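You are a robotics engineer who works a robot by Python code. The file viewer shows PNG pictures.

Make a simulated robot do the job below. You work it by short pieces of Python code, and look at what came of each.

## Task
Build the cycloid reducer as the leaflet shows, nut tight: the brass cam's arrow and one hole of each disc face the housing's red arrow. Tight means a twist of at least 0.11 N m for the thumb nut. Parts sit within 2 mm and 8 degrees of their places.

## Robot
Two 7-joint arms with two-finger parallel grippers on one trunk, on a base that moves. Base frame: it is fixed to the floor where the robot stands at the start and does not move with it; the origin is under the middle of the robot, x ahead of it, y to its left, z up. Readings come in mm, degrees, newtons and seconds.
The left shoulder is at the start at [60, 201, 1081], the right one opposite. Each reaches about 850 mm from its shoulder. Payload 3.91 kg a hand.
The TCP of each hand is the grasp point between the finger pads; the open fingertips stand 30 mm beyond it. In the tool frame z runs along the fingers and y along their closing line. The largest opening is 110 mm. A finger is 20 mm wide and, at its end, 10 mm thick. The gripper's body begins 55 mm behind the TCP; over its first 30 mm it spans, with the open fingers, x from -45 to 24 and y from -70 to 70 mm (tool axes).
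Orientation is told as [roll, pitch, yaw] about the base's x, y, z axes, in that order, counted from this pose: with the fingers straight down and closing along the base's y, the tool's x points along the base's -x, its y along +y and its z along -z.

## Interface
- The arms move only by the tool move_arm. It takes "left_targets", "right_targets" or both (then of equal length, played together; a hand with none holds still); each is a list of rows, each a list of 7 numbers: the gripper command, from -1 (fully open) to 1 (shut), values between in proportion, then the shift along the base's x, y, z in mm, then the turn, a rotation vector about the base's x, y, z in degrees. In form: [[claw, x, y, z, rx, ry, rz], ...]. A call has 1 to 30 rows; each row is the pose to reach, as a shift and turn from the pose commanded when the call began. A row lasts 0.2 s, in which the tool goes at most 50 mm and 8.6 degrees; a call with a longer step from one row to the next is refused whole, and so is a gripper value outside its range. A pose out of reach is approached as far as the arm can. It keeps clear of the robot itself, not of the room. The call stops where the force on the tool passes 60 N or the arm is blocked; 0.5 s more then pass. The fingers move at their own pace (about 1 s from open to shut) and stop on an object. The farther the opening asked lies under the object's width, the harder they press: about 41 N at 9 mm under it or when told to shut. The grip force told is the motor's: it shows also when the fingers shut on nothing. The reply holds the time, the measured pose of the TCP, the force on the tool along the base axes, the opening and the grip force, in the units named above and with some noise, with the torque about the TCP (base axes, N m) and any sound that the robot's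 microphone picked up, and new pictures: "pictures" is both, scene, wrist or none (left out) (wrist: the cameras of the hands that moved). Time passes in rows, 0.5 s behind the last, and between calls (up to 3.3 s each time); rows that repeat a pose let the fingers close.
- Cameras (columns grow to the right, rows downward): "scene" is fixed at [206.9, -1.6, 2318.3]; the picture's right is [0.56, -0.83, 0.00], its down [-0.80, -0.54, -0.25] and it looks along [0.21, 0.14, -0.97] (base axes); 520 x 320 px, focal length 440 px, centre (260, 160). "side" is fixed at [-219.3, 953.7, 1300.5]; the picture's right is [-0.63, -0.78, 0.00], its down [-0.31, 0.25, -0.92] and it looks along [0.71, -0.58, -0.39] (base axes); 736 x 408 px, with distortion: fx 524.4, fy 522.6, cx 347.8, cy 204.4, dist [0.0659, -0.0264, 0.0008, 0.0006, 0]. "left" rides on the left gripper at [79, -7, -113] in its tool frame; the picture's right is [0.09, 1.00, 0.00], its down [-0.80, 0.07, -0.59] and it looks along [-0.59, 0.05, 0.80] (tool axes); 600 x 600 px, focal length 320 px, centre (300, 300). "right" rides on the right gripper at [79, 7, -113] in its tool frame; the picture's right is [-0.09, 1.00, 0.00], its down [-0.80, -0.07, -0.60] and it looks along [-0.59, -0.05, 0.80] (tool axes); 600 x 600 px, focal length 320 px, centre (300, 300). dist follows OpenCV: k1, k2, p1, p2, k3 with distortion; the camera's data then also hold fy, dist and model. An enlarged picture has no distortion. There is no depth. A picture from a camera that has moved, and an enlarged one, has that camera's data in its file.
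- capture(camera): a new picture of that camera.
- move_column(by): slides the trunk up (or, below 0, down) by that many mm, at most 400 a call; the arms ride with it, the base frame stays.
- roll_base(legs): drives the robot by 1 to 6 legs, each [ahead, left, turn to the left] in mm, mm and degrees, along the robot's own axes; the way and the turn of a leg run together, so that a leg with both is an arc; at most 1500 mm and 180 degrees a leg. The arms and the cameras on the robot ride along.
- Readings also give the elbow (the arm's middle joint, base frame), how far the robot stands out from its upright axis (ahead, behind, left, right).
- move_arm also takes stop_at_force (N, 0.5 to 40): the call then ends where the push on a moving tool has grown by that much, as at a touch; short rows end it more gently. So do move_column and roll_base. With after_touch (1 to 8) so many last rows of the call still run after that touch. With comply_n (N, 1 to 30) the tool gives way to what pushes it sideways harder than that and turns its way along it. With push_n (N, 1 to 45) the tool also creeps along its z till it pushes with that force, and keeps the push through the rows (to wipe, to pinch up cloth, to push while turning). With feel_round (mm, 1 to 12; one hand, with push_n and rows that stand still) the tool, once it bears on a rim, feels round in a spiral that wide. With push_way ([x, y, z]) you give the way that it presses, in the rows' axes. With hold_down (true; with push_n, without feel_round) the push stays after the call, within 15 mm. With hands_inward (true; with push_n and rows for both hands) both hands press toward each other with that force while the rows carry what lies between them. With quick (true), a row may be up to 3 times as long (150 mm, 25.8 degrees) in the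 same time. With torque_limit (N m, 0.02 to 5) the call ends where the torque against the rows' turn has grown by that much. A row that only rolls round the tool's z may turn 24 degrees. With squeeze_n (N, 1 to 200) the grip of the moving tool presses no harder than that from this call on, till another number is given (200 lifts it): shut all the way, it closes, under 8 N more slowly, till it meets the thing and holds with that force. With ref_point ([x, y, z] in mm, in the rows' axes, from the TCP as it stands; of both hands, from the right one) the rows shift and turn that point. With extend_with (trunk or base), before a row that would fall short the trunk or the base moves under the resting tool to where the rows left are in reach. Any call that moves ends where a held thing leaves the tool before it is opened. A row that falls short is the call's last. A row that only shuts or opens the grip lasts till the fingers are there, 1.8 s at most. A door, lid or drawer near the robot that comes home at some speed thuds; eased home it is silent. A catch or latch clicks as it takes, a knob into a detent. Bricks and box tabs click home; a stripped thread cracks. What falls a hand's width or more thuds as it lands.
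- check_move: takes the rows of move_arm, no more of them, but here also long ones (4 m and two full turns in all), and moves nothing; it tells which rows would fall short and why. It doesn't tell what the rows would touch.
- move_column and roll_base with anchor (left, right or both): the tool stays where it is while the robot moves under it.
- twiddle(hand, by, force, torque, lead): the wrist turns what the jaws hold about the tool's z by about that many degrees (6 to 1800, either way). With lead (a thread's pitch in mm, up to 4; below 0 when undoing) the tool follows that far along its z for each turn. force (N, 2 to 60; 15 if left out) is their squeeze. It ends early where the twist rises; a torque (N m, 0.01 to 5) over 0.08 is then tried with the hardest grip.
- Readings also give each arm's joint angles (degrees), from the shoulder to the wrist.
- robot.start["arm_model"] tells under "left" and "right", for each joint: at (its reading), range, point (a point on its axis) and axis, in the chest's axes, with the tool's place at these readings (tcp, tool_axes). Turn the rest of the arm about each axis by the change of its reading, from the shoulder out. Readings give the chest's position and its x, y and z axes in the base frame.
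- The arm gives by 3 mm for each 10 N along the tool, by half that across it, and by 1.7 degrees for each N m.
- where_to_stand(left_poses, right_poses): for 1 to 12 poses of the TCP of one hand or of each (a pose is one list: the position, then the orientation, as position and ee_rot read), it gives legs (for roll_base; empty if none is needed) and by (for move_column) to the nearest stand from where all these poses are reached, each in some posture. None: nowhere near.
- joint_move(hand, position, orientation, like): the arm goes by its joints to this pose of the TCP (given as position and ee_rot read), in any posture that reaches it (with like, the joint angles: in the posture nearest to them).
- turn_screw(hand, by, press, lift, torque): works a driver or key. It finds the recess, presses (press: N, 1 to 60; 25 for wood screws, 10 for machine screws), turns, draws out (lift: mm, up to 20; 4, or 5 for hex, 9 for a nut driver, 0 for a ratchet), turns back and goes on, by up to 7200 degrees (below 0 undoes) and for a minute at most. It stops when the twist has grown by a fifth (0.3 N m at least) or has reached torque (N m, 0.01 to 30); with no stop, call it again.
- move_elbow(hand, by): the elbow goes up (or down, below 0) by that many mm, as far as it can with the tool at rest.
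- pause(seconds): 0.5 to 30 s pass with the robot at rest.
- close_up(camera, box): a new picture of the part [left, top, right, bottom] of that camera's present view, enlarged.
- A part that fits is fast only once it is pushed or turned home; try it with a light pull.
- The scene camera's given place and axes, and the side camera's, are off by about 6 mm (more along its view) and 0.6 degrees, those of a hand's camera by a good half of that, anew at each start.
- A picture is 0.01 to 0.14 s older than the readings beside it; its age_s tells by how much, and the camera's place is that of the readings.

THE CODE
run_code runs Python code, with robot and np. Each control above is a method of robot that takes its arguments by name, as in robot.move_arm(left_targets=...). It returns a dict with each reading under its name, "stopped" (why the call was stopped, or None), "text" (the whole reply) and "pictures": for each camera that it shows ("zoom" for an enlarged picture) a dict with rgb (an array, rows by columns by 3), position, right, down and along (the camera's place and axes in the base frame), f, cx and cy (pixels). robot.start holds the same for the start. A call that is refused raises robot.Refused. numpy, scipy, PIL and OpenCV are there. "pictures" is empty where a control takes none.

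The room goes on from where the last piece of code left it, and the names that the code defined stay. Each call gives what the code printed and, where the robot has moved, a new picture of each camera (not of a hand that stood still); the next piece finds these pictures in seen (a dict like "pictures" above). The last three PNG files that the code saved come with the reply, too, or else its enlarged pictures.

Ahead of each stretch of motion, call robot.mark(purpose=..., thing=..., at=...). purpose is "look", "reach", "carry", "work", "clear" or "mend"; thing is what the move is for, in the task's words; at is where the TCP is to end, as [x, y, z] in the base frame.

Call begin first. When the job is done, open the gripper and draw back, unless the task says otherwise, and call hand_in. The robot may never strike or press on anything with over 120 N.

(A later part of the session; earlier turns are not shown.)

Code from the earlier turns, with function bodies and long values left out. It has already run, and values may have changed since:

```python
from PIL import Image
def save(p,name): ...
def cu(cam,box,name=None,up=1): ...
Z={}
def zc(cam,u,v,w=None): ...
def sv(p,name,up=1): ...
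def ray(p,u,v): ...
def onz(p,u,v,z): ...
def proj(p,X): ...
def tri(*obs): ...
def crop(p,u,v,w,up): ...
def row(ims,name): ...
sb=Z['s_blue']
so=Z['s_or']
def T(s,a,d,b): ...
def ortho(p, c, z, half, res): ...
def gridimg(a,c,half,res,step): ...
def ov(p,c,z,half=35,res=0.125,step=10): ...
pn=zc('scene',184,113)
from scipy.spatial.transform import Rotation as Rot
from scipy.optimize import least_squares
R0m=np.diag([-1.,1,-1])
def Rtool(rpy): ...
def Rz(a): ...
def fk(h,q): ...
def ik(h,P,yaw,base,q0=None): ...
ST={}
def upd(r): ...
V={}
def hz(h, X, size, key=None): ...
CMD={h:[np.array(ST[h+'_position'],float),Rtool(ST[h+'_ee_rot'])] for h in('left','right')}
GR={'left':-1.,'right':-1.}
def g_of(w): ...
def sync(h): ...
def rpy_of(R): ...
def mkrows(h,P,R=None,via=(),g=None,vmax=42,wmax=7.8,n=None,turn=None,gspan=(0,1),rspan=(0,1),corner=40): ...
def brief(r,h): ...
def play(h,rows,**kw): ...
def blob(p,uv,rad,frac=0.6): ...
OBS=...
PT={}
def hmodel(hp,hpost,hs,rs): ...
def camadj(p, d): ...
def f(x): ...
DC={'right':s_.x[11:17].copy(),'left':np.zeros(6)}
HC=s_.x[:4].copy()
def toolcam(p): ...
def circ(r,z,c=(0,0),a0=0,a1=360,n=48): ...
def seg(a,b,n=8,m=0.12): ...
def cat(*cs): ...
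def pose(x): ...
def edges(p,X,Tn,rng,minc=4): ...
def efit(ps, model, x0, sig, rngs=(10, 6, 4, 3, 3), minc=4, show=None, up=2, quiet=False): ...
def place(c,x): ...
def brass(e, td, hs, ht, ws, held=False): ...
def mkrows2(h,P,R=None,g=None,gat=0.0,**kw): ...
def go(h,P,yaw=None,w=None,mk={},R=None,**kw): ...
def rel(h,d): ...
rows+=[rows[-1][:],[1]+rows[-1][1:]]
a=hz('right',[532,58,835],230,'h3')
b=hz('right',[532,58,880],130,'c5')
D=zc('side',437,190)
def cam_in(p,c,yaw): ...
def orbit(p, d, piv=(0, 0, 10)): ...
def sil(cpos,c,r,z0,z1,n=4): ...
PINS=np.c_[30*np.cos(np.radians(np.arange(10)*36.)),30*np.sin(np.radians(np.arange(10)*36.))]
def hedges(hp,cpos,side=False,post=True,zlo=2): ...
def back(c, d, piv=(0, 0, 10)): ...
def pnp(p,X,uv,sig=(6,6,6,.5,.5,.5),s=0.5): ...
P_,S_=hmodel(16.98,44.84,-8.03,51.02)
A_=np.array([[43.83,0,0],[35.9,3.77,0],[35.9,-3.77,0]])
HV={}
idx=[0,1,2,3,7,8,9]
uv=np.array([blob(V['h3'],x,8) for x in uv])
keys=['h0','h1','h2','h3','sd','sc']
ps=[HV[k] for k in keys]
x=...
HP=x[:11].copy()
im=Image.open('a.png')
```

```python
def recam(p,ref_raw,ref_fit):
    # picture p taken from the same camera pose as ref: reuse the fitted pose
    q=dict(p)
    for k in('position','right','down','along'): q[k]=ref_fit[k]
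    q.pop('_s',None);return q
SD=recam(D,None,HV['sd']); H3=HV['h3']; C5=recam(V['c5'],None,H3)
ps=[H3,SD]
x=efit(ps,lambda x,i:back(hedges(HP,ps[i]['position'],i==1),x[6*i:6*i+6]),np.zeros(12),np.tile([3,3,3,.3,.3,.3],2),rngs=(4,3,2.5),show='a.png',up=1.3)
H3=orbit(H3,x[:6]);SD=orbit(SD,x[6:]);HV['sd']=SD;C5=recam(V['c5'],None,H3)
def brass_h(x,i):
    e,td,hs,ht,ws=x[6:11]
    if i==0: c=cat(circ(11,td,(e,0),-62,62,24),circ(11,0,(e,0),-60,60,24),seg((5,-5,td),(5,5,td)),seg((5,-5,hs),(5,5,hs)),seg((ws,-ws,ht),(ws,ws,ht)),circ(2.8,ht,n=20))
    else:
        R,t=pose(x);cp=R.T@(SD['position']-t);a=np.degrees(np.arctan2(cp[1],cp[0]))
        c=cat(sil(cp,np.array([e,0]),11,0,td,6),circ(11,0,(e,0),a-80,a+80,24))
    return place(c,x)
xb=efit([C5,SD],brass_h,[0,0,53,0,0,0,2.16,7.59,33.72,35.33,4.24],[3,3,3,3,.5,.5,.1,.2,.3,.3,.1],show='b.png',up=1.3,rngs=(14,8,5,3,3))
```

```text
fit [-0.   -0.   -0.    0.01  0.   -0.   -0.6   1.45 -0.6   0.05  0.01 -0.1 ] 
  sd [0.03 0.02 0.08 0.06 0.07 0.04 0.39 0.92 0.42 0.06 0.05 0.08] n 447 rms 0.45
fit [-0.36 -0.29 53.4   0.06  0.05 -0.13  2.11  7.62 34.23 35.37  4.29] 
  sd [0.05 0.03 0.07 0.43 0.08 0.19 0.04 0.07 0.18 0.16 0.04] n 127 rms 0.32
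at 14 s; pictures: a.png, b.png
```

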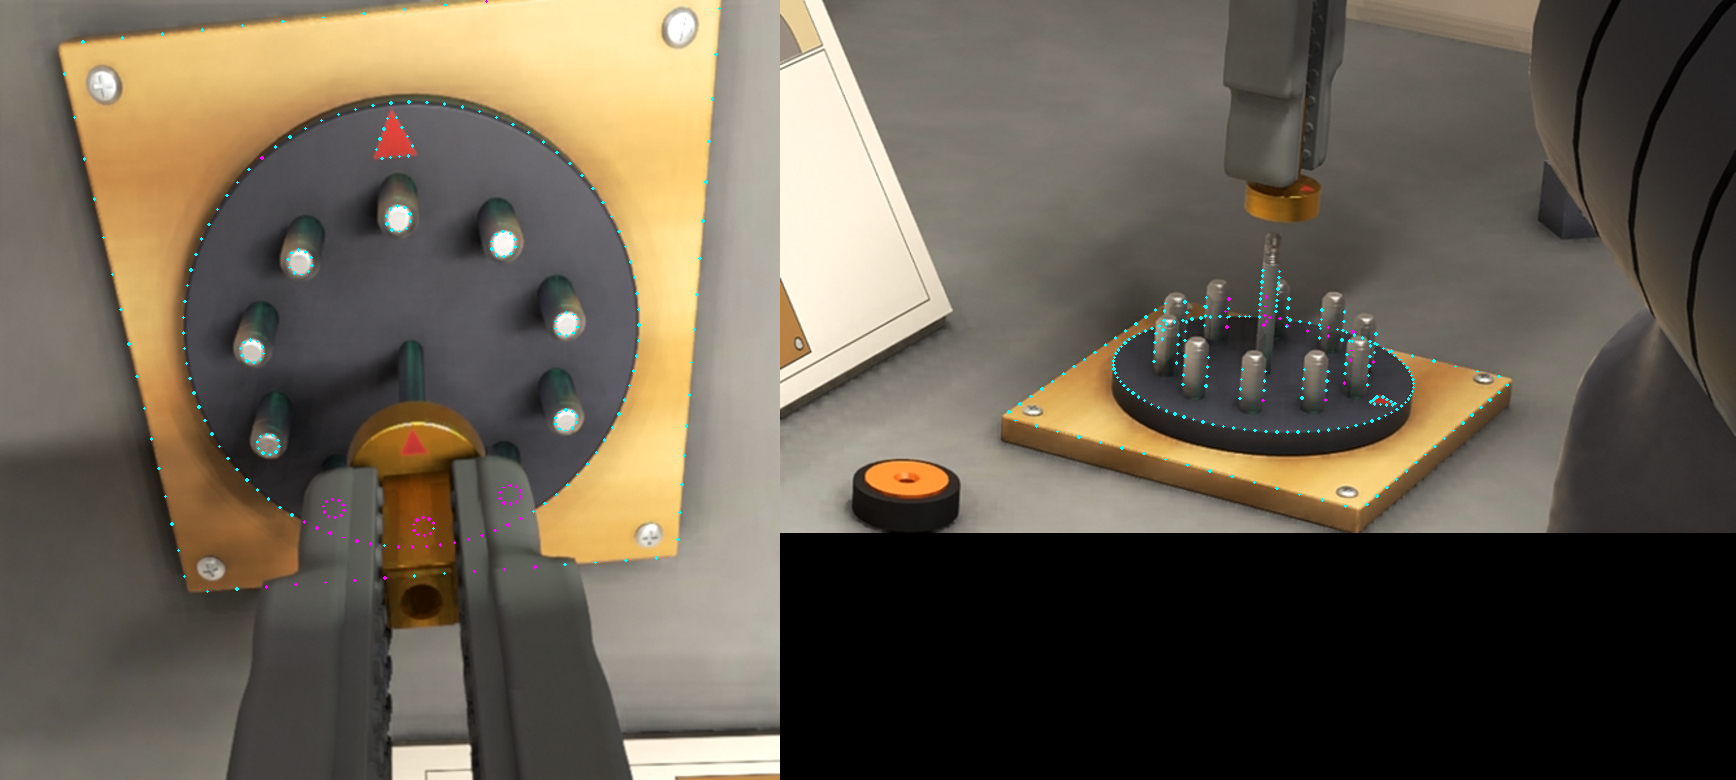

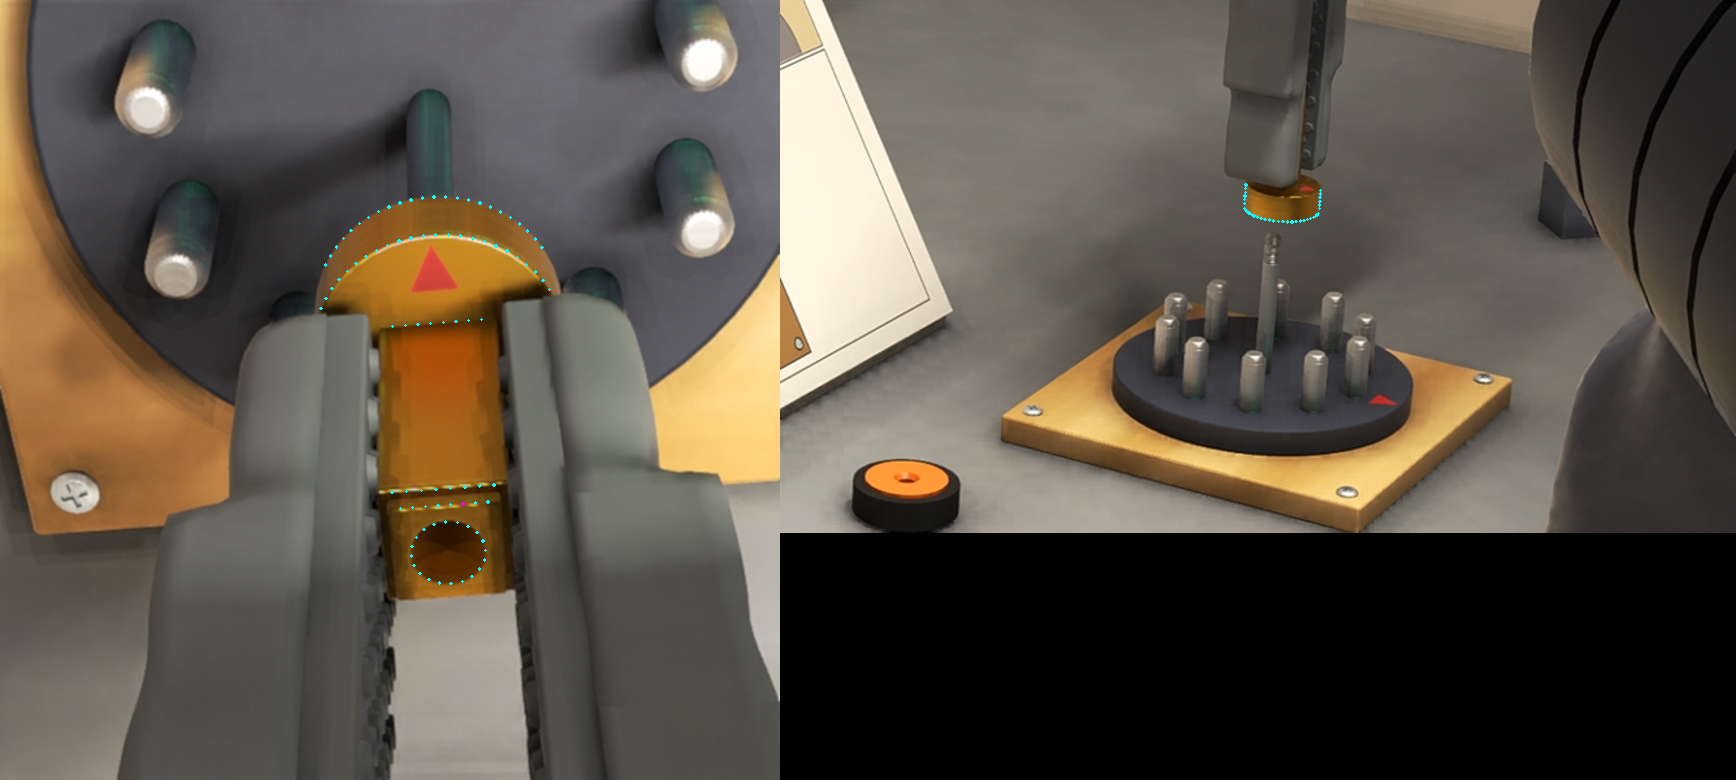

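```python
HY=HC[3]
def hv(d): return Rz(HY)@np.array(d,float)
def lower(h,dxy,zs,dyaw=0,g=None,k=2,**kw):
    g=GR[h] if g is None else g
    rows=[[g,float(dxy[0])*min(1,(i+1)/k),float(dxy[1])*min(1,(i+1)/k),-float(z),0,0,float(dyaw)*min(1,(i+1)/k)] for i,z in enumerate(zs)]
    return play(h,rows,**kw)
robot.mark(purpose='carry',thing='brass cam',at=[531.5,58,858])
r=lower('right',hv([.36,.29,0]),[3,6,8,10,12,15,20,25,30,35,40,45,49,51.5,53,54],stop_at_force=7)
a=hz('right',[532,58,825],260,'h4'); D=zc('side',437,190); row([Image.fromarray(a['rgb']),Image.fromarray(D['rgb'])],'a.png')
```

```text
t 17.5 stopped: None | right [531.7, 57.8, 859.3] [-0.1, -0.3, 16.5] F [3.6, 1.4, 1.6] T [0.0, -0.04, 0.02] open 9.4 gf 23.5
   cmd [531.74  58.12 858.  ] [-0.   0.  16.8] q [-10.5, 34.4, -20.6, 125.3, -24.2, 21.0, 16.6] elbow [432.2, -3.7, 1355.7]
   > right joints allow a turn about the tool's z of: [240.0, -230.0]
at 18 s; pictures: scene, right, side, a.png
```

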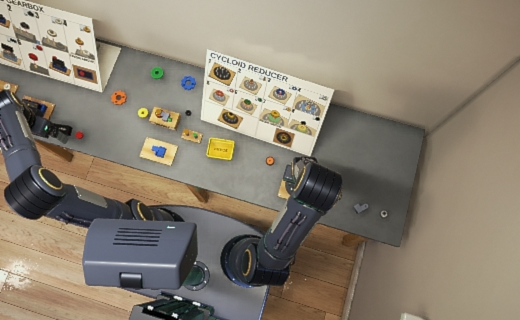

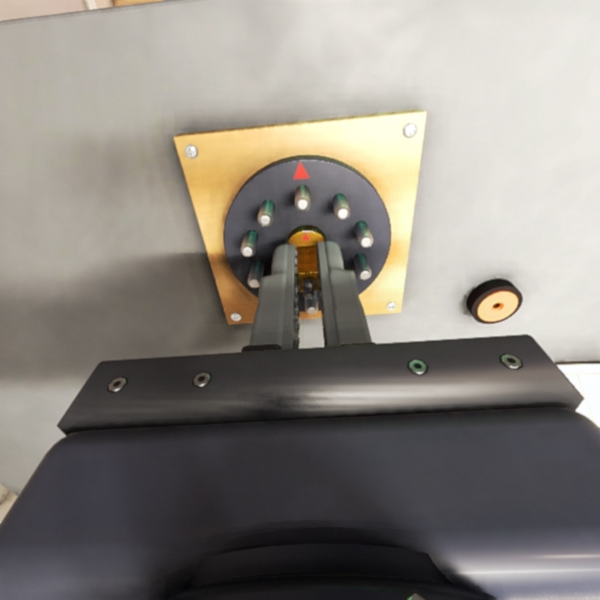

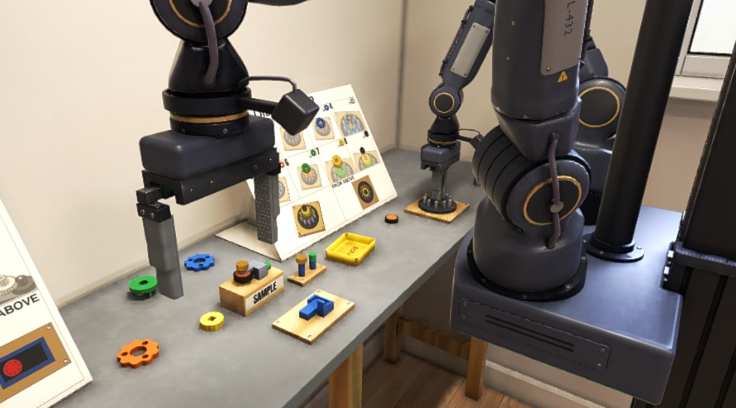

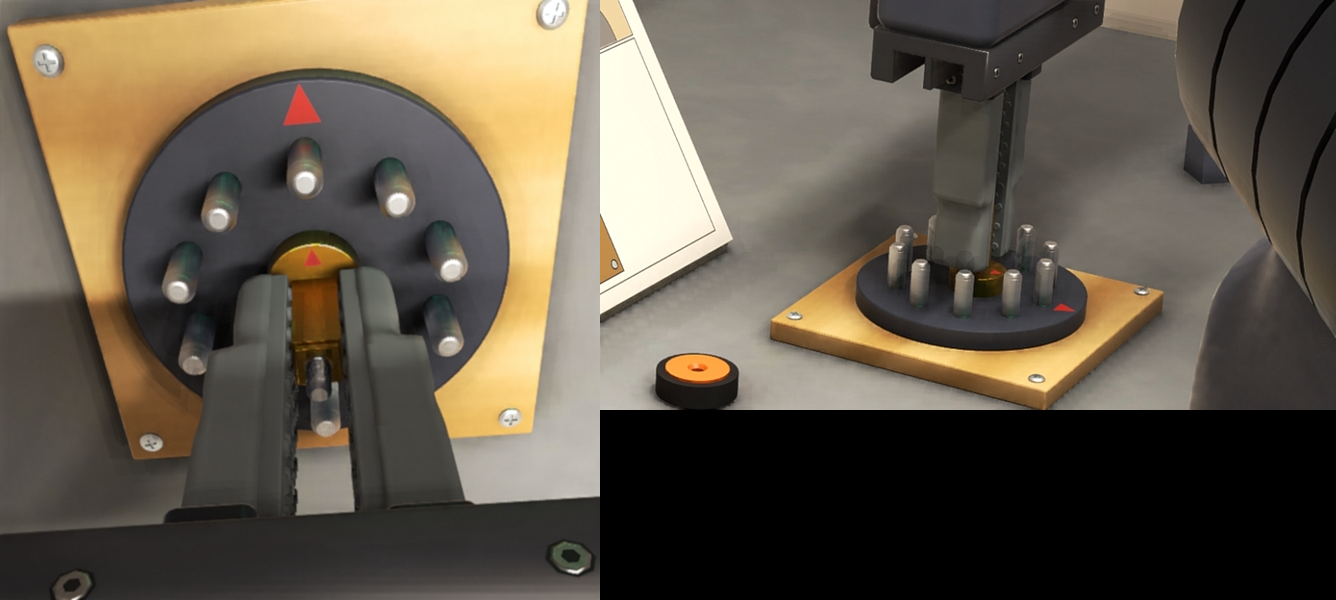

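```python
HCs={'right':HC[:3].copy()}
def reg(p,show=None,rngs=(12,8,5,3,2.5),mask=None,up=1.5,sig=(3,3,3,.3,.3,.3)):
    h=p['hand'];q=cam_in(camadj(p,DC[h]),HCs[h],HY);q.pop('_s',None)
    c=hedges(HP,q['position'])
    if mask is not None: m=mask(c[0]);c=(c[0][m],c[1][m])
    x=efit([q],lambda x,i:back(c,x),np.zeros(6),sig,rngs=rngs,show=show,up=up)
    return orbit(q,x)
def side_now():
    return recam(zc('side',437,190),None,HV['sd'])
H4=reg(V['h4']); C=recam(hz('right',[532,58,830],130),None,H4); SD=side_now()
xb=efit([C],brass_h,[0,0,0.3,0,0,0,2.11,7.62,34.2,35.37,4.29],[.3,.3,3,3,.5,.5,.03,.05,.1,.1,.05],show='b.png',up=1.5,rngs=(8,5,3,3))
```

```text
fit [-0.29 -0.22  0.98 -0.12 -0.2  -0.03] 
  sd [0.03 0.02 0.06 0.05 0.06 0.04] n 206 rms 0.54
fit [ 0.07  0.09  0.41  0.11  0.12 -0.22  2.1   7.58 34.04 35.61  4.27] 
  sd [0.16 0.04 0.38 0.49 0.09 0.16 0.03 0.04 0.08 0.08 0.04] n 90 rms 0.51
at 18 s; pictures: b.png
```

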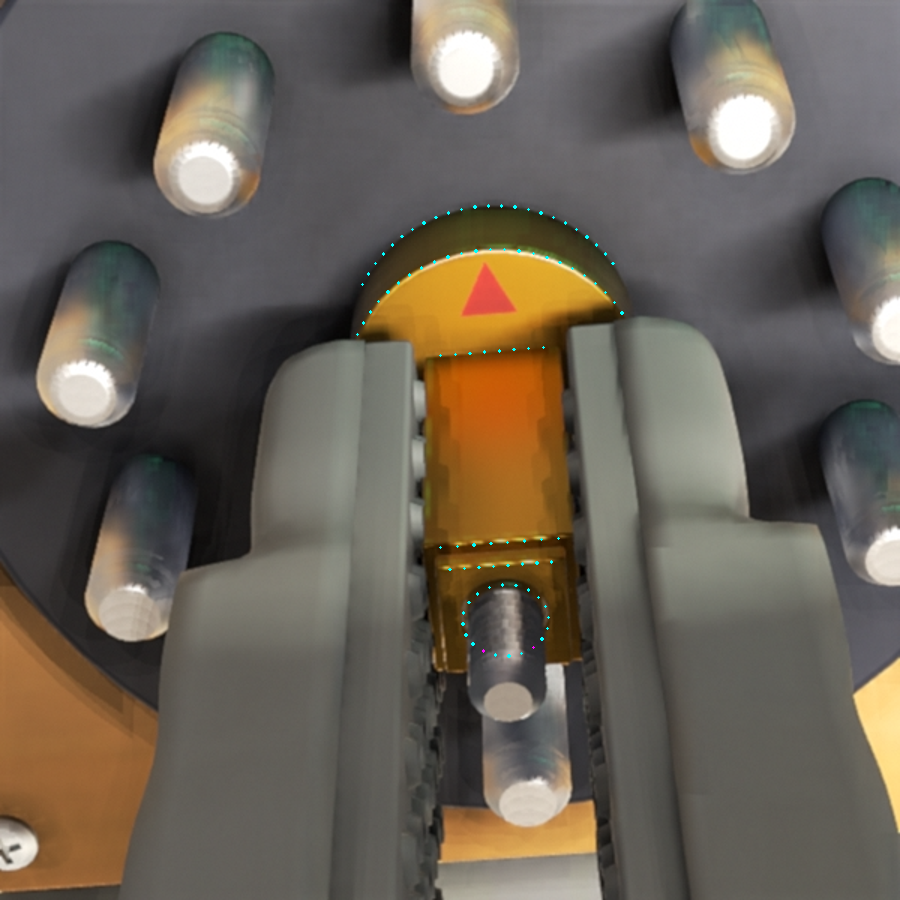

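```python
HT=np.array([531.6,58.0,815.4])   # housing centre in TCP terms
def h2b(X): return Rz(HY)@np.array(X,float)+HT
def scp(p): return recam(p,None,HV['sc'])
PB={}
for n,(p,u,v,z) in {'blue':(sb,340,175,7),'orange':(so,162,115.5,7),'green':(sb,152,115.5,21),'yellow':(so,307.5,206.5,10),'brass':(Z['s_cam'],220+255/7,120+290/7,7.5),'grey':(Z['s_grey'],220+280/7,120+275/7,7),'nut':(pn,210+452/6,110+283/6,9)}.items():
    PB[n]=h2b(onz(scp(p),u,v,-17+z));print(n,PB[n])
robot.mark(purpose='clear',thing='brass cam',at=[531.7,58,915])
r=play('right',[[g_of(21),0,0,0,0,0,0]]*2+[[g_of(21),0,0,z,0,0,0] for z in(6,20,38,52)])
robot.mark(purpose='reach',thing='grey cam',at=[float(PB['grey'][0]),float(PB['grey'][1]),830])
r=go('right',[PB['grey'][0],PB['grey'][1],858],47,36,mk=dict(via=[[PB['grey'][0]-3,PB['grey'][1]+10,915]],vmax=40))
b=hz('right',PB['grey'],150,'g1'); sv(b,'a.png',2)
```

```text
blue [636.23 607.48 805.4 ]
orange [444.99 787.03 805.4 ]
green [600.26 722.7  819.4 ]
yellow [446.56 674.41 808.4 ]
brass [687.73 -46.5  805.9 ]
grey [ 610.78 -242.72  805.4 ]
nut [538.95 537.12 807.4 ]
t 19.6 stopped: None | right [531.5, 57.3, 910.2] [-0.3, 0.2, 16.7] F [-0.4, -0.6, 0.8] T [-0.03, -0.01, -0.01] open 20.8 gf 0.1
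   cmd [531.74  58.12 910.  ] [-0.   0.  16.8] q [-13.3, 25.0, -19.7, 124.6, -23.0, 32.2, 15.5] elbow [391.2, -30.2, 1378.7]
   > right joints allow a turn about the tool's z of: [240.0, -210.0]
t 23.0 stopped: None | right [609.9, -244.0, 859.6] [-0.1, 0.1, 47.0] F [-0.1, 0.7, -0.3] T [-0.04, -0.03, 0.0] open 35.9 gf 0.1
   cmd [ 610.78 -242.71  858.  ] [-0.  0. 47.] q [41.7, 32.8, -10.1, 93.3, -11.8, 39.4, -71.3] elbow [429.3, -165.7, 1306.6]
   > right joints allow a turn about the tool's z of: [300.0, -130.0]
at 23 s; pictures: scene, right, side, a.png
```

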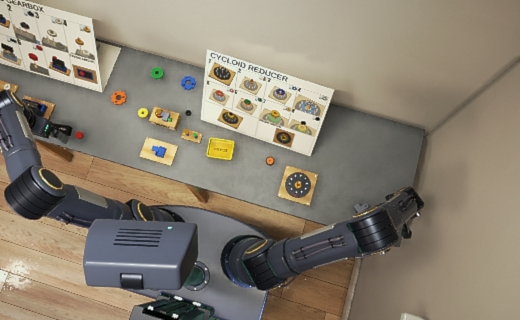

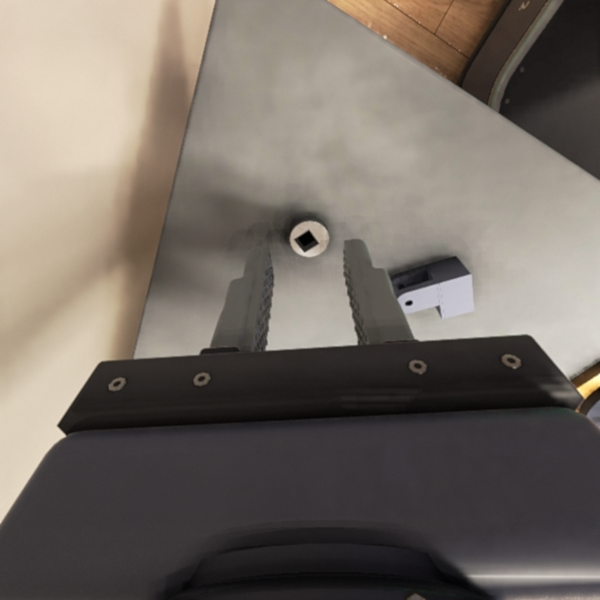

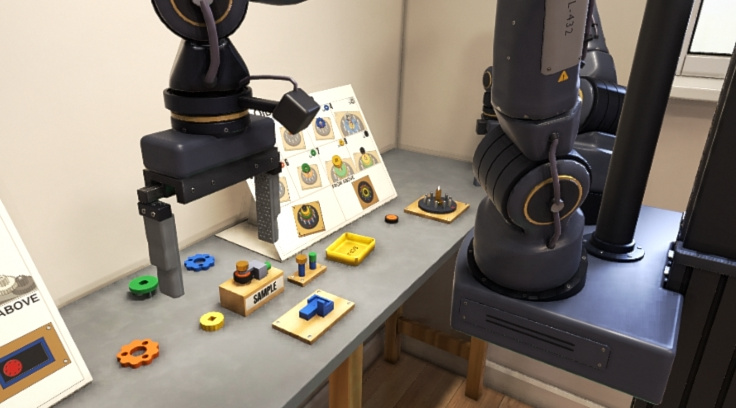

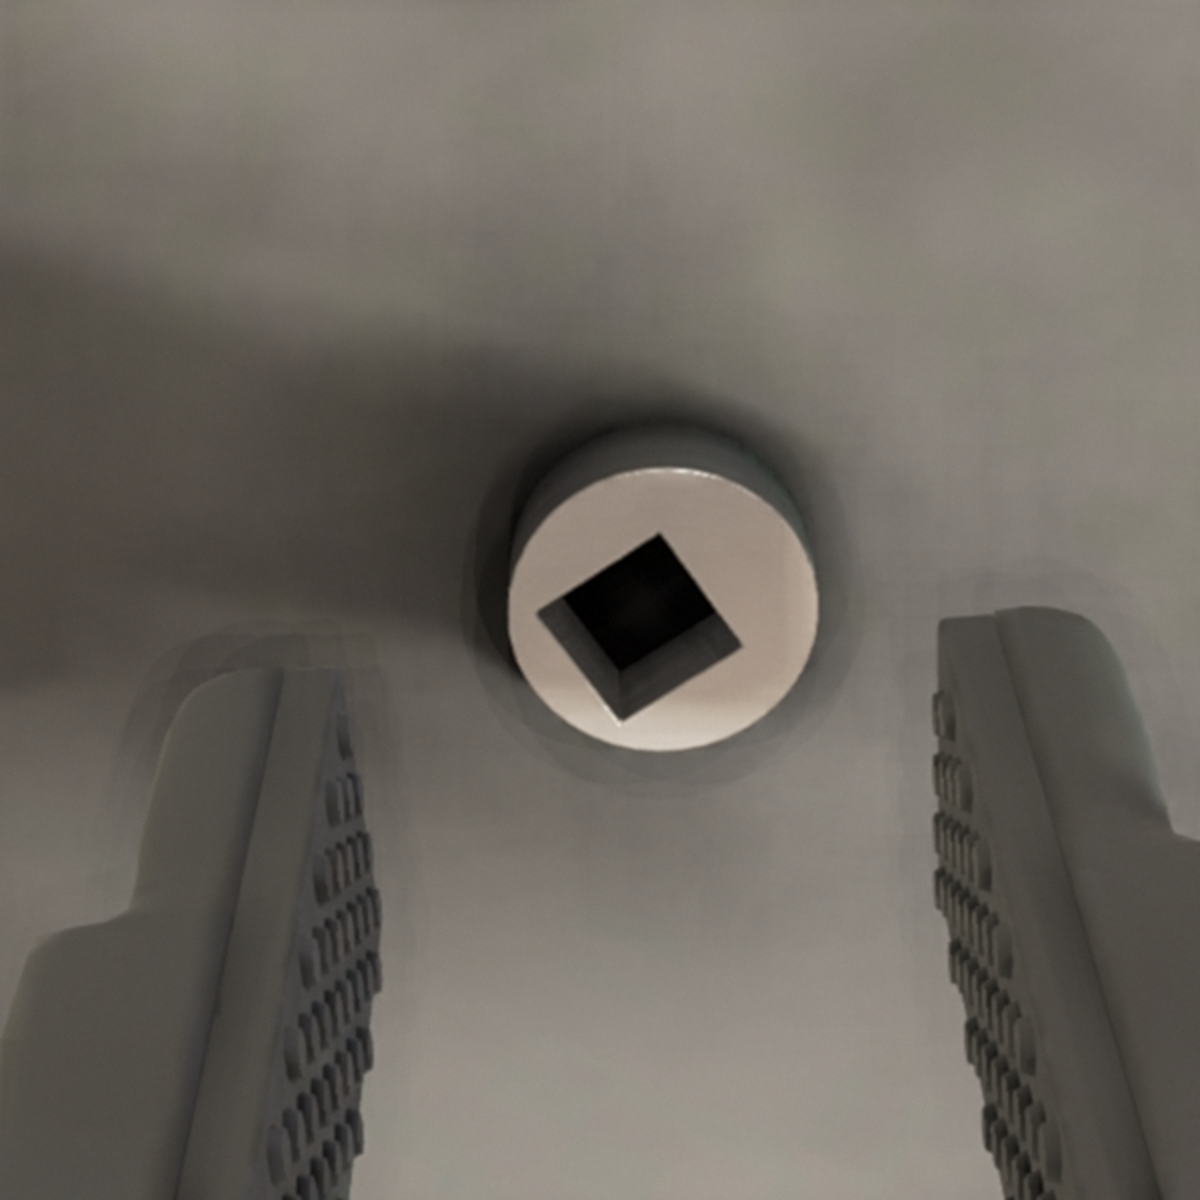

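```python
SD=side_now(); SC=scp(zc('scene',298,184))
row([crop(SD,372,235,300,3),crop(SC,262,160,150,6)],'a.png')
def tipzoom(h,size=100):
    full=robot.capture(camera=h)['pictures'][h]; R=Rtool(ST[h+'_ee_rot']);o=ST[h+'_opening'];out=[]
    for s in(-1,1): out.append(hz(h,np.array(ST[h+'_position'])+R@np.array([5,s*(o/2+1),22]),size))
    return out
V['Lt110']=tipzoom('left'); row([Image.fromarray(x['rgb']).resize((900,900),Image.BICUBIC) for x in V['Lt110']],'b.png')
```

```text
at 23 s; pictures: a.png, b.png
```

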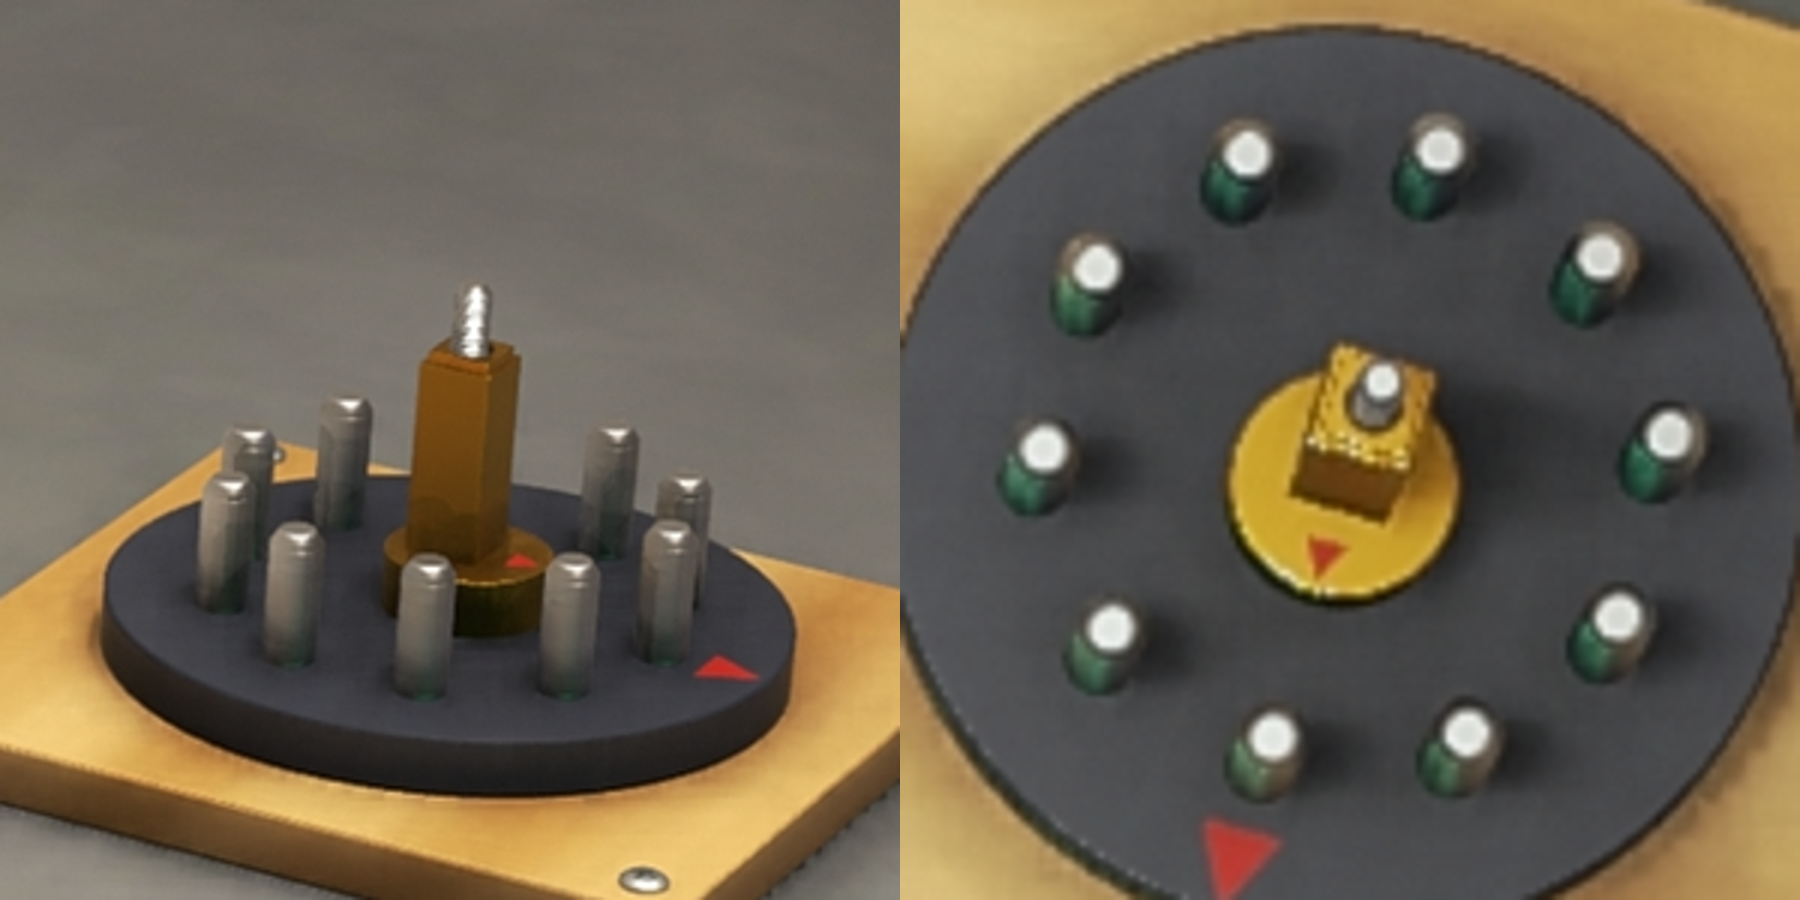

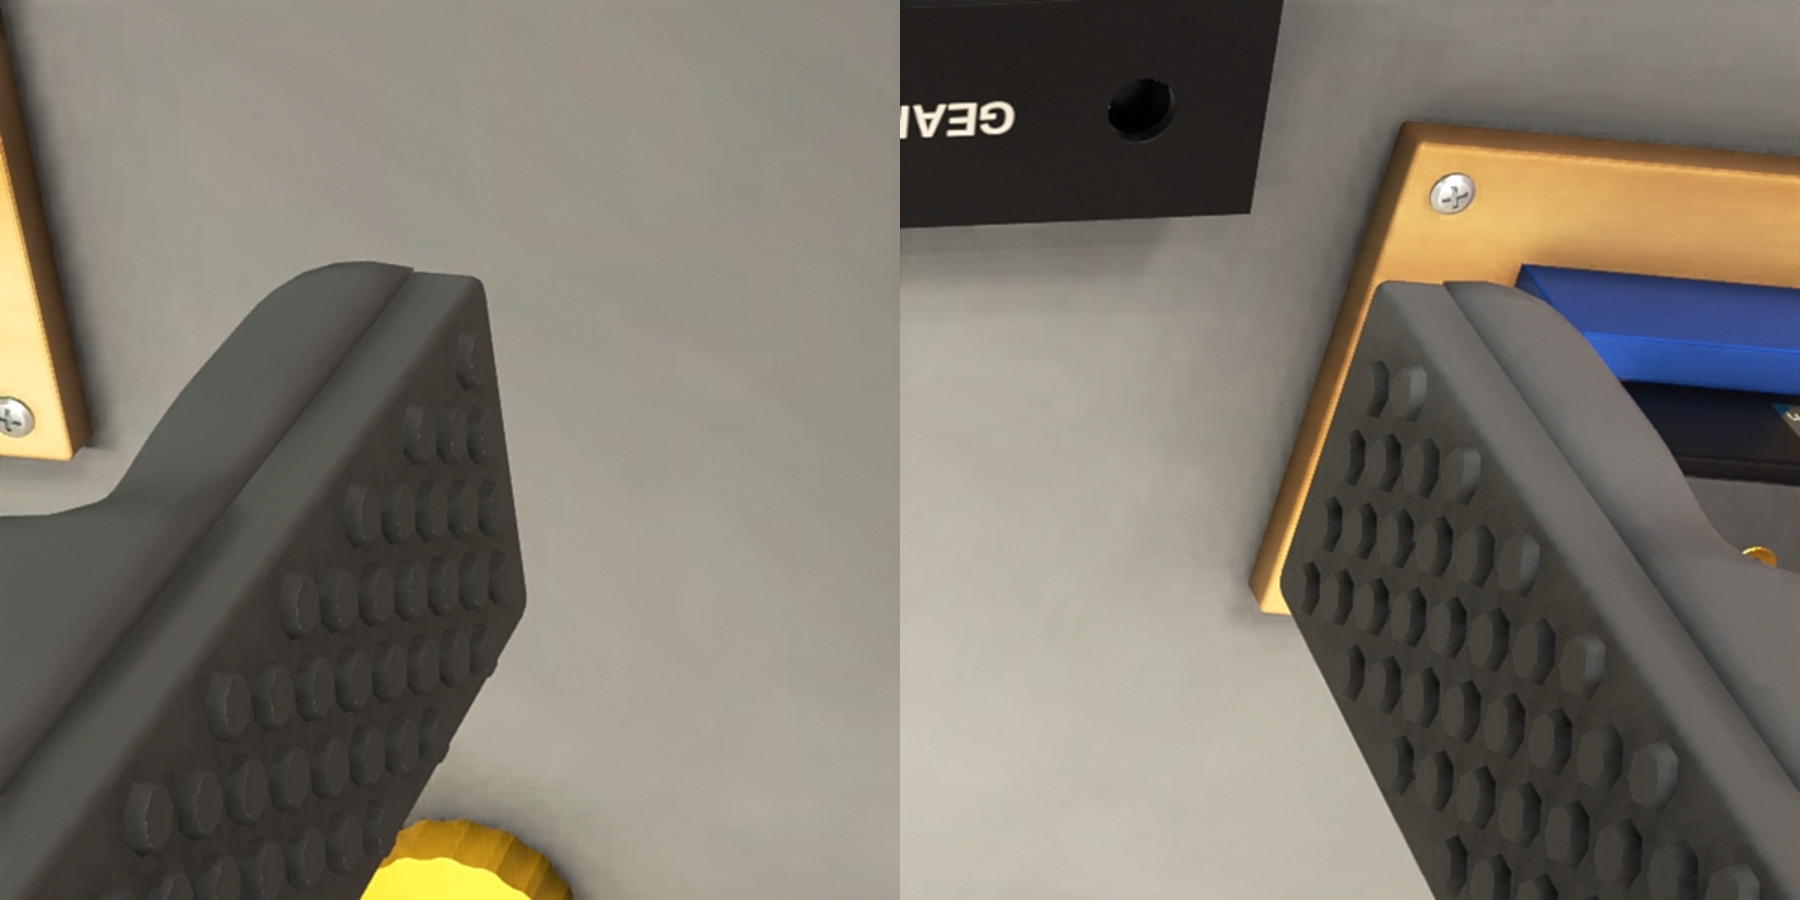

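```python
def nomcam(h):
    s=1 if h=='right' else -1
    pos=np.array([79,7*s,-113.]);al=np.array([-0.5918,-0.0529*s,0.8043]);al/=np.linalg.norm(al)
    ri=np.array([-0.0891*s,0.996,0]);ri-=al*(al@ri);ri/=np.linalg.norm(ri)
    return dict(position=pos,right=ri,down=np.cross(al,ri),along=al)
print(nomcam('left'),{k:v for k,v in toolcam(V['Lt110'][0]).items() if k in('position','right','down','along')})
def tc(p,d=None):
    h=p['hand'];q=dict(p);q.update(nomcam(h));q.pop('_s',None)
    return camadj(q,TC[h] if d is None else d)
TC={}
def calib(obs,rot0=np.zeros(3),rs=0.3):
    def f(x):
        r=[]
        for p,uv,(sx,sy) in obs:
            r+=list((proj(tc(p,x[:6]),[sx*x[7],sy*(p['open']/2+x[6]),30])-np.array(uv))/1.0)
        return np.r_[r,x[:3]/4,(x[3:6]-rot0)/rs,(x[6]-.9)/.3,(x[7]-10)/.3]
    o=least_squares(f,np.r_[np.zeros(6),.9,10]);print(o.x,np.sqrt(np.diag(np.linalg.inv(o.jac.T@o.jac))),o.fun.round(1));return o.x[:6]
a,b=V['Lt110']
LOBS=[(a,(484/1.5,278/1.5),(1,-1)),(a,(527/1.5,609/1.5),(-1,-1)),(b,(480/1.5,281/1.5),(1,1)),(b,(378/1.5,586/1.5),(-1,1))]
TC['left']=calib(LOBS)
Z['r0']['open']=109.9
ROBS=[(V['c4'],(506/2,431/2),(1,-1)),(V['c4'],(714/2,412/2),(1,1)),(V['g1'],(337/2,669/2),(1,-1)),(V['g1'],(938/2,619/2),(1,1)),(Z['r0'],(837/1.5,340/1.5),(1,1)),(Z['r0'],(802/1.5,577/1.5),(-1,1)),(V['c2'],(539,160),(1,-1))]
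TC['right']=calib(ROBS,DC['right'][3:],0.12)
for h in TC: print(h,tc({'hand':h})['position'])
def cyclo(e=2.2,rp=3.5,cl=0.3,n=180,ph=0):
    # nine-lobed disc outline about its own centre, a valley on +x (ph=0)
    t=np.linspace(0,2*np.pi,n,endpoint=False);N=10;R=30
    zc_=R*np.exp(1j*t)-e*np.exp(1j*N*t);dz=1j*R*np.exp(1j*t)-1j*N*e*np.exp(1j*N*t);tn=dz/abs(dz)
    o=(zc_+1j*tn*(rp+cl))*np.exp(1j*np.radians(ph));tn=tn*np.exp(1j*np.radians(ph))
    return o,tn
def disc(e,rp,th,rc,rh,Rh,ph,cp=None,n=180,bottom=True):
    o,tn=cyclo(e,rp,0,n,ph)
    top=(np.c_[o.real,o.imag,np.full(n,th)],np.c_[tn.real,tn.imag,np.zeros(n)])
    cs=[top,circ(rc,th,n=40)]+[circ(rh,th,(Rh*np.cos(a),Rh*np.sin(a)),n=14) for a in np.radians([0,120,240])]
    if cp is not None and bottom:
        d=(cp[0]+1j*cp[1]);d/=abs(d);o0,t0=cyclo(2.2,3.8,0,n,ph)
        m=((-1j*t0)*np.conj(d)).real>0.55
        m&=(o0*np.conj(d)).real>12
        cs.append((np.c_[o.real,o.imag,np.zeros(n)][m],top[1][m]))
    return cat(*cs)
# blue disc from scene + side
def b2c(p): # housing-frame camera -> base frame (TCP terms)
    q=dict(p);R=Rz(HY);q['position']=R@p['position']+HT
    for k in('right','down','along'): q[k]=R@p[k]
    return q
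pb=b2c(scp(sb));po=b2c(scp(so))
xB=efit([pb],lambda x,i:place(disc(x[6],x[7],7,x[8],x[9],x[10],0),x),[*PB['blue'][:2],798.4,163,0,0,2.2,3.8,11.2,4.2,18],[3,3,.01,5,.01,.01,.3,.5,.5,.5,.5],show='a.png',rngs=(5,3,2,2))
xO=efit([po],lambda x,i:place(disc(x[6],x[7],7,x[8],x[9],x[10],20),x),[*PB['orange'][:2],798.4,191,0,0,2.2,3.8,11.2,4.2,18],[3,3,.01,5,.01,.01,.3,.5,.5,.5,.5],rngs=(5,3,2,2))
```

```text
{'position': array([  79.,   -7., -113.]), 'right': array([0.09, 1.  , 0.  ]), 'down': array([-0.8 ,  0.07, -0.59]), 'along': array([-0.59,  0.05,  0.8 ])} {'position': array([  77.95,   -5.48, -112.86]), 'right': array([ 0.09,  1.  , -0.  ]), 'down': array([-0.8 ,  0.07, -0.59]), 'along': array([-0.59,  0.05,  0.8 ])}
[-0.4   1.48  4.4   0.09  0.17  0.17  1.    9.8 ] [0.78 0.74 0.83 0.26 0.25 0.06 0.29 0.07] [-0.9  0.3  1.  -0.5  0.2 -0.2 -0.3  0.4 -0.1  0.4  1.1  0.3  0.6  0.6  0.3 -0.7]
[-4.12 -1.33 -1.66 -0.14  0.1  -0.04  0.81  9.67] [0.33 0.35 0.38 0.12 0.11 0.07 0.07 0.08] [ 0.2 -0.6 -1.   0.6 -0.8 -0.6  1.8  0.1 -0.2  0.2 -0.3  0.2  0.2  0.1 -1.  -0.3 -0.4  0.1 -0.4  0.8 -0.3 -1.1]
left [  75.17   -7.06 -110.34]
right [  81.41    3.08 -113.55]
fit [636.06 607.71 798.4  162.33   0.    -0.     1.83   3.79  11.1    4.04  18.  ] 
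  sd [0.04 0.04 0.01 0.15 0.01 0.01 0.05 0.04 0.07 0.07 0.1 ] n 262 rms 0.08
fit [444.74 786.89 798.4  190.54   0.    -0.     1.84   3.85  11.17   4.12  17.99] 
  sd [0.04 0.04 0.01 0.15 0.01 0.01 0.05 0.04 0.07 0.07 0.1 ] n 262 rms 0.07
at 23 s; pictures: a.png
```

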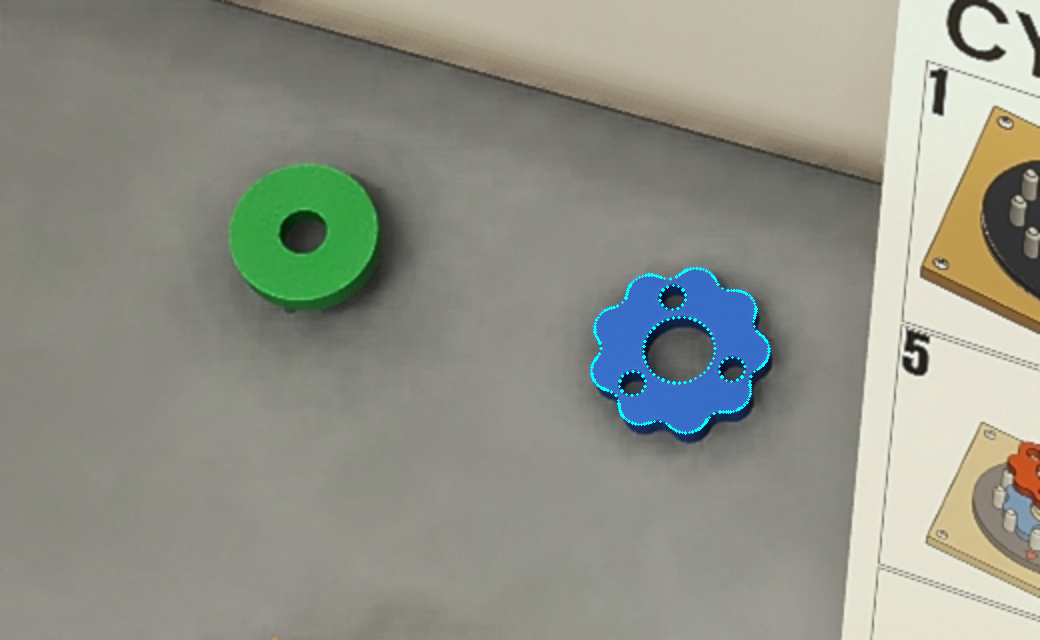

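```python
def nt(n,t,z): return np.r_[(Rz(17)@[n,t,0])[:2],z]
robot.mark(purpose='reach',thing='blue disc',at=[636,608,832])
r=go('left',[636,608.4,858],12.3,70,mk=dict(via=[nt(775,412,935)],vmax=42,corner=50))
b=hz('left',[636,608,812],200,'b1'); sv(b,'a.png',2)
```

```text
t 27.3 stopped: None | left [634.5, 605.9, 861.0] [0.1, 0.2, 12.4] F [0.1, -0.5, -0.7] T [-0.01, -0.02, 0.01] open 69.9 gf 0.1
   cmd [636.  608.4 858. ] [ 0.   0.  12.3] q [7.2, 60.4, 2.1, 60.5, -25.6, 59.6, 2.3] elbow [367.2, 559.8, 1227.2]
   > left joints allow a turn about the tool's z of: [190.0, -200.0]
at 27 s; pictures: scene, left, side, a.png
```

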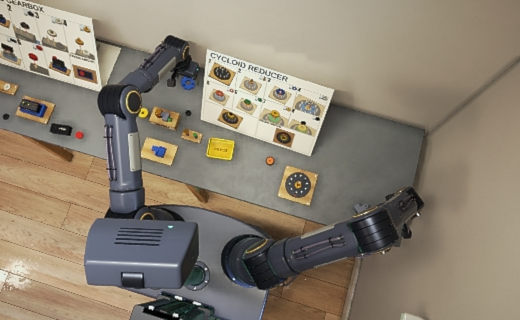

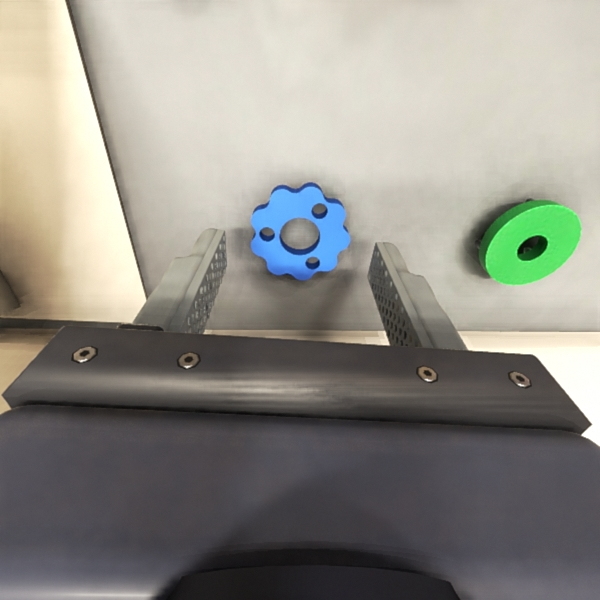

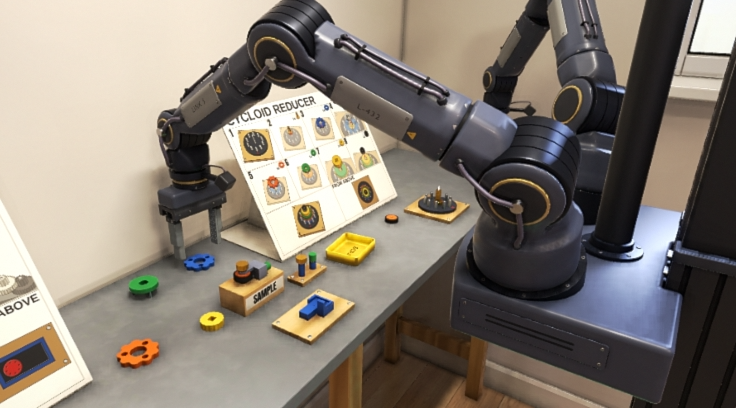

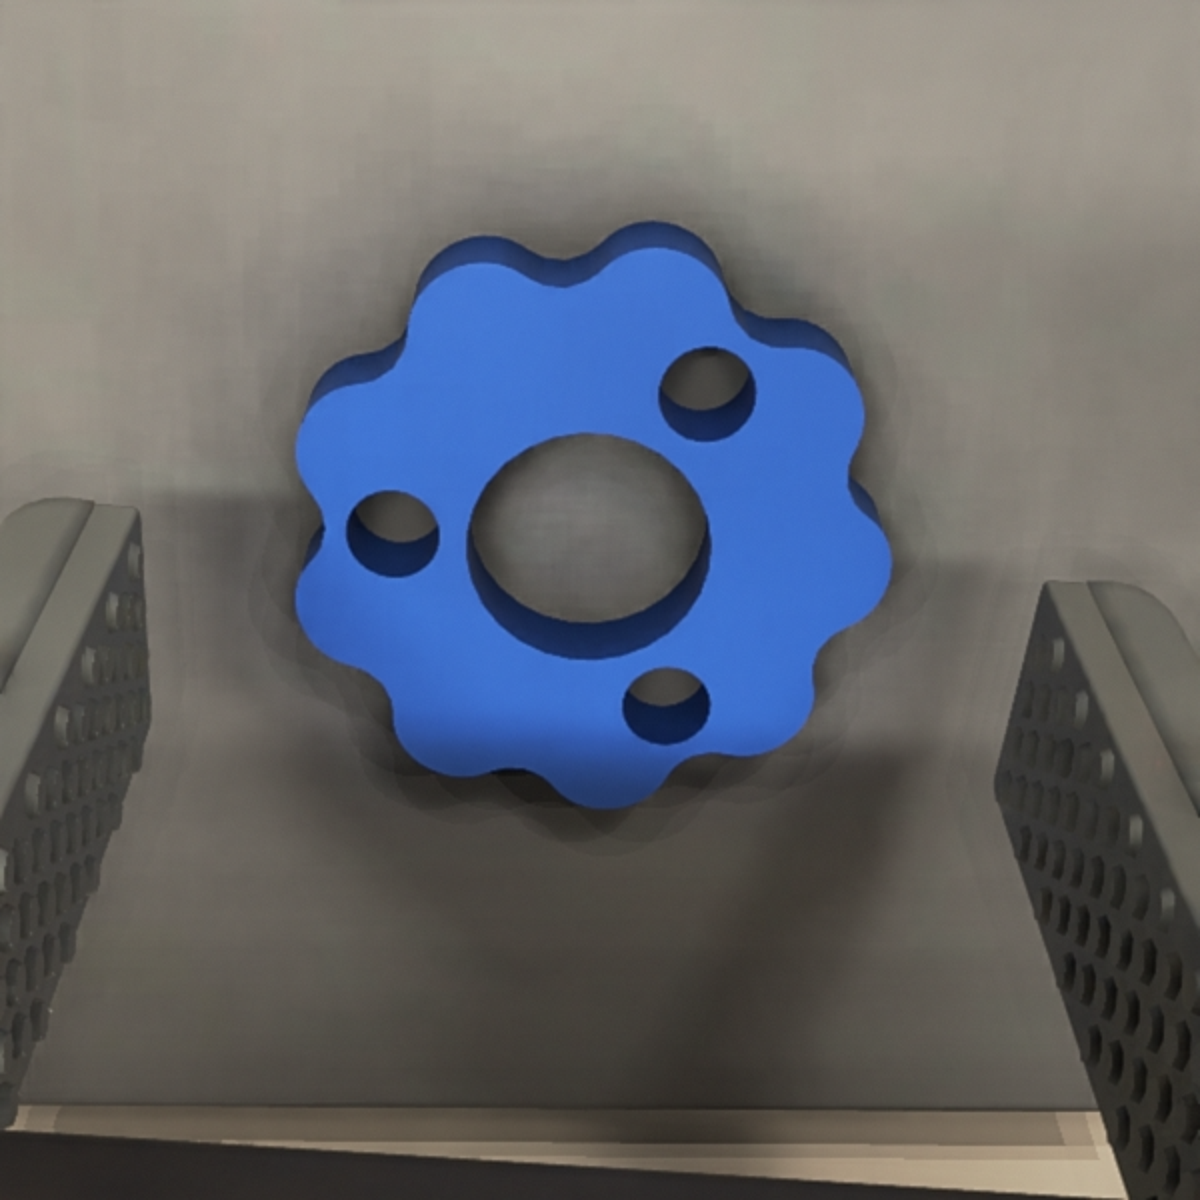

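```python
p=V['b1']
LOBS+=[(p,(138/2,507/2),(1,-1)),(p,(152/2,722/2),(-1,-1)),(p,(1044/2,580/2),(1,1)),(p,(993/2,786/2),(-1,1))]
TC['left']=calib(LOBS)
def uc(p):
    q=tc(p)
    for k in('position','right','down','along'): q[k]=R0m@q[k]
    return q
def discm(x,cam,ph,dims=None,bottom=True):
    R,t=pose(x);return place(disc(*(x[6:12] if dims is None else dims),ph,R.T@(cam['position']-t),bottom=bottom),x)
q=uc(p);c0=onz(q,589/2,546/2,-54);print(c0)
xb=efit([q],lambda x,i:discm(x,q,0),[c0[0],c0[1],-61,150,0,0,1.9,3.8,7,11.15,4.1,18],[3,3,4,5,.5,.5,.3,.5,.5,.5,.5,.05],show='a.png',rngs=(14,8,5,3,2))
V['gr0']=hz('left',[600,722,812],150); sv(V['gr0'],'b.png',1.5)
```

```text
[-0.08  1.51  4.25  0.08  0.07  0.15  1.05  9.8 ] [0.66 0.73 0.57 0.26 0.21 0.05 0.18 0.06] [-1.   0.   1.  -1.1  0.1 -0.4 -0.2  0.   0.7  0.6 -0.4  1.4  0.2  0.4 -0.1  0.6 -0.   0.4  1.1  0.3  0.2  0.5  0.5 -0.7]
[  1.57   0.36 -54.  ]
fit [  1.27   0.27 -59.88 149.74  -0.22  -0.56   1.96   3.87   7.71  11.23   4.26  17.98] 
  sd [0.18 0.02 0.42 0.05 0.11 0.11 0.02 0.05 0.09 0.03 0.02 0.04] n 311 rms 0.08
at 27 s; pictures: a.png, b.png
```

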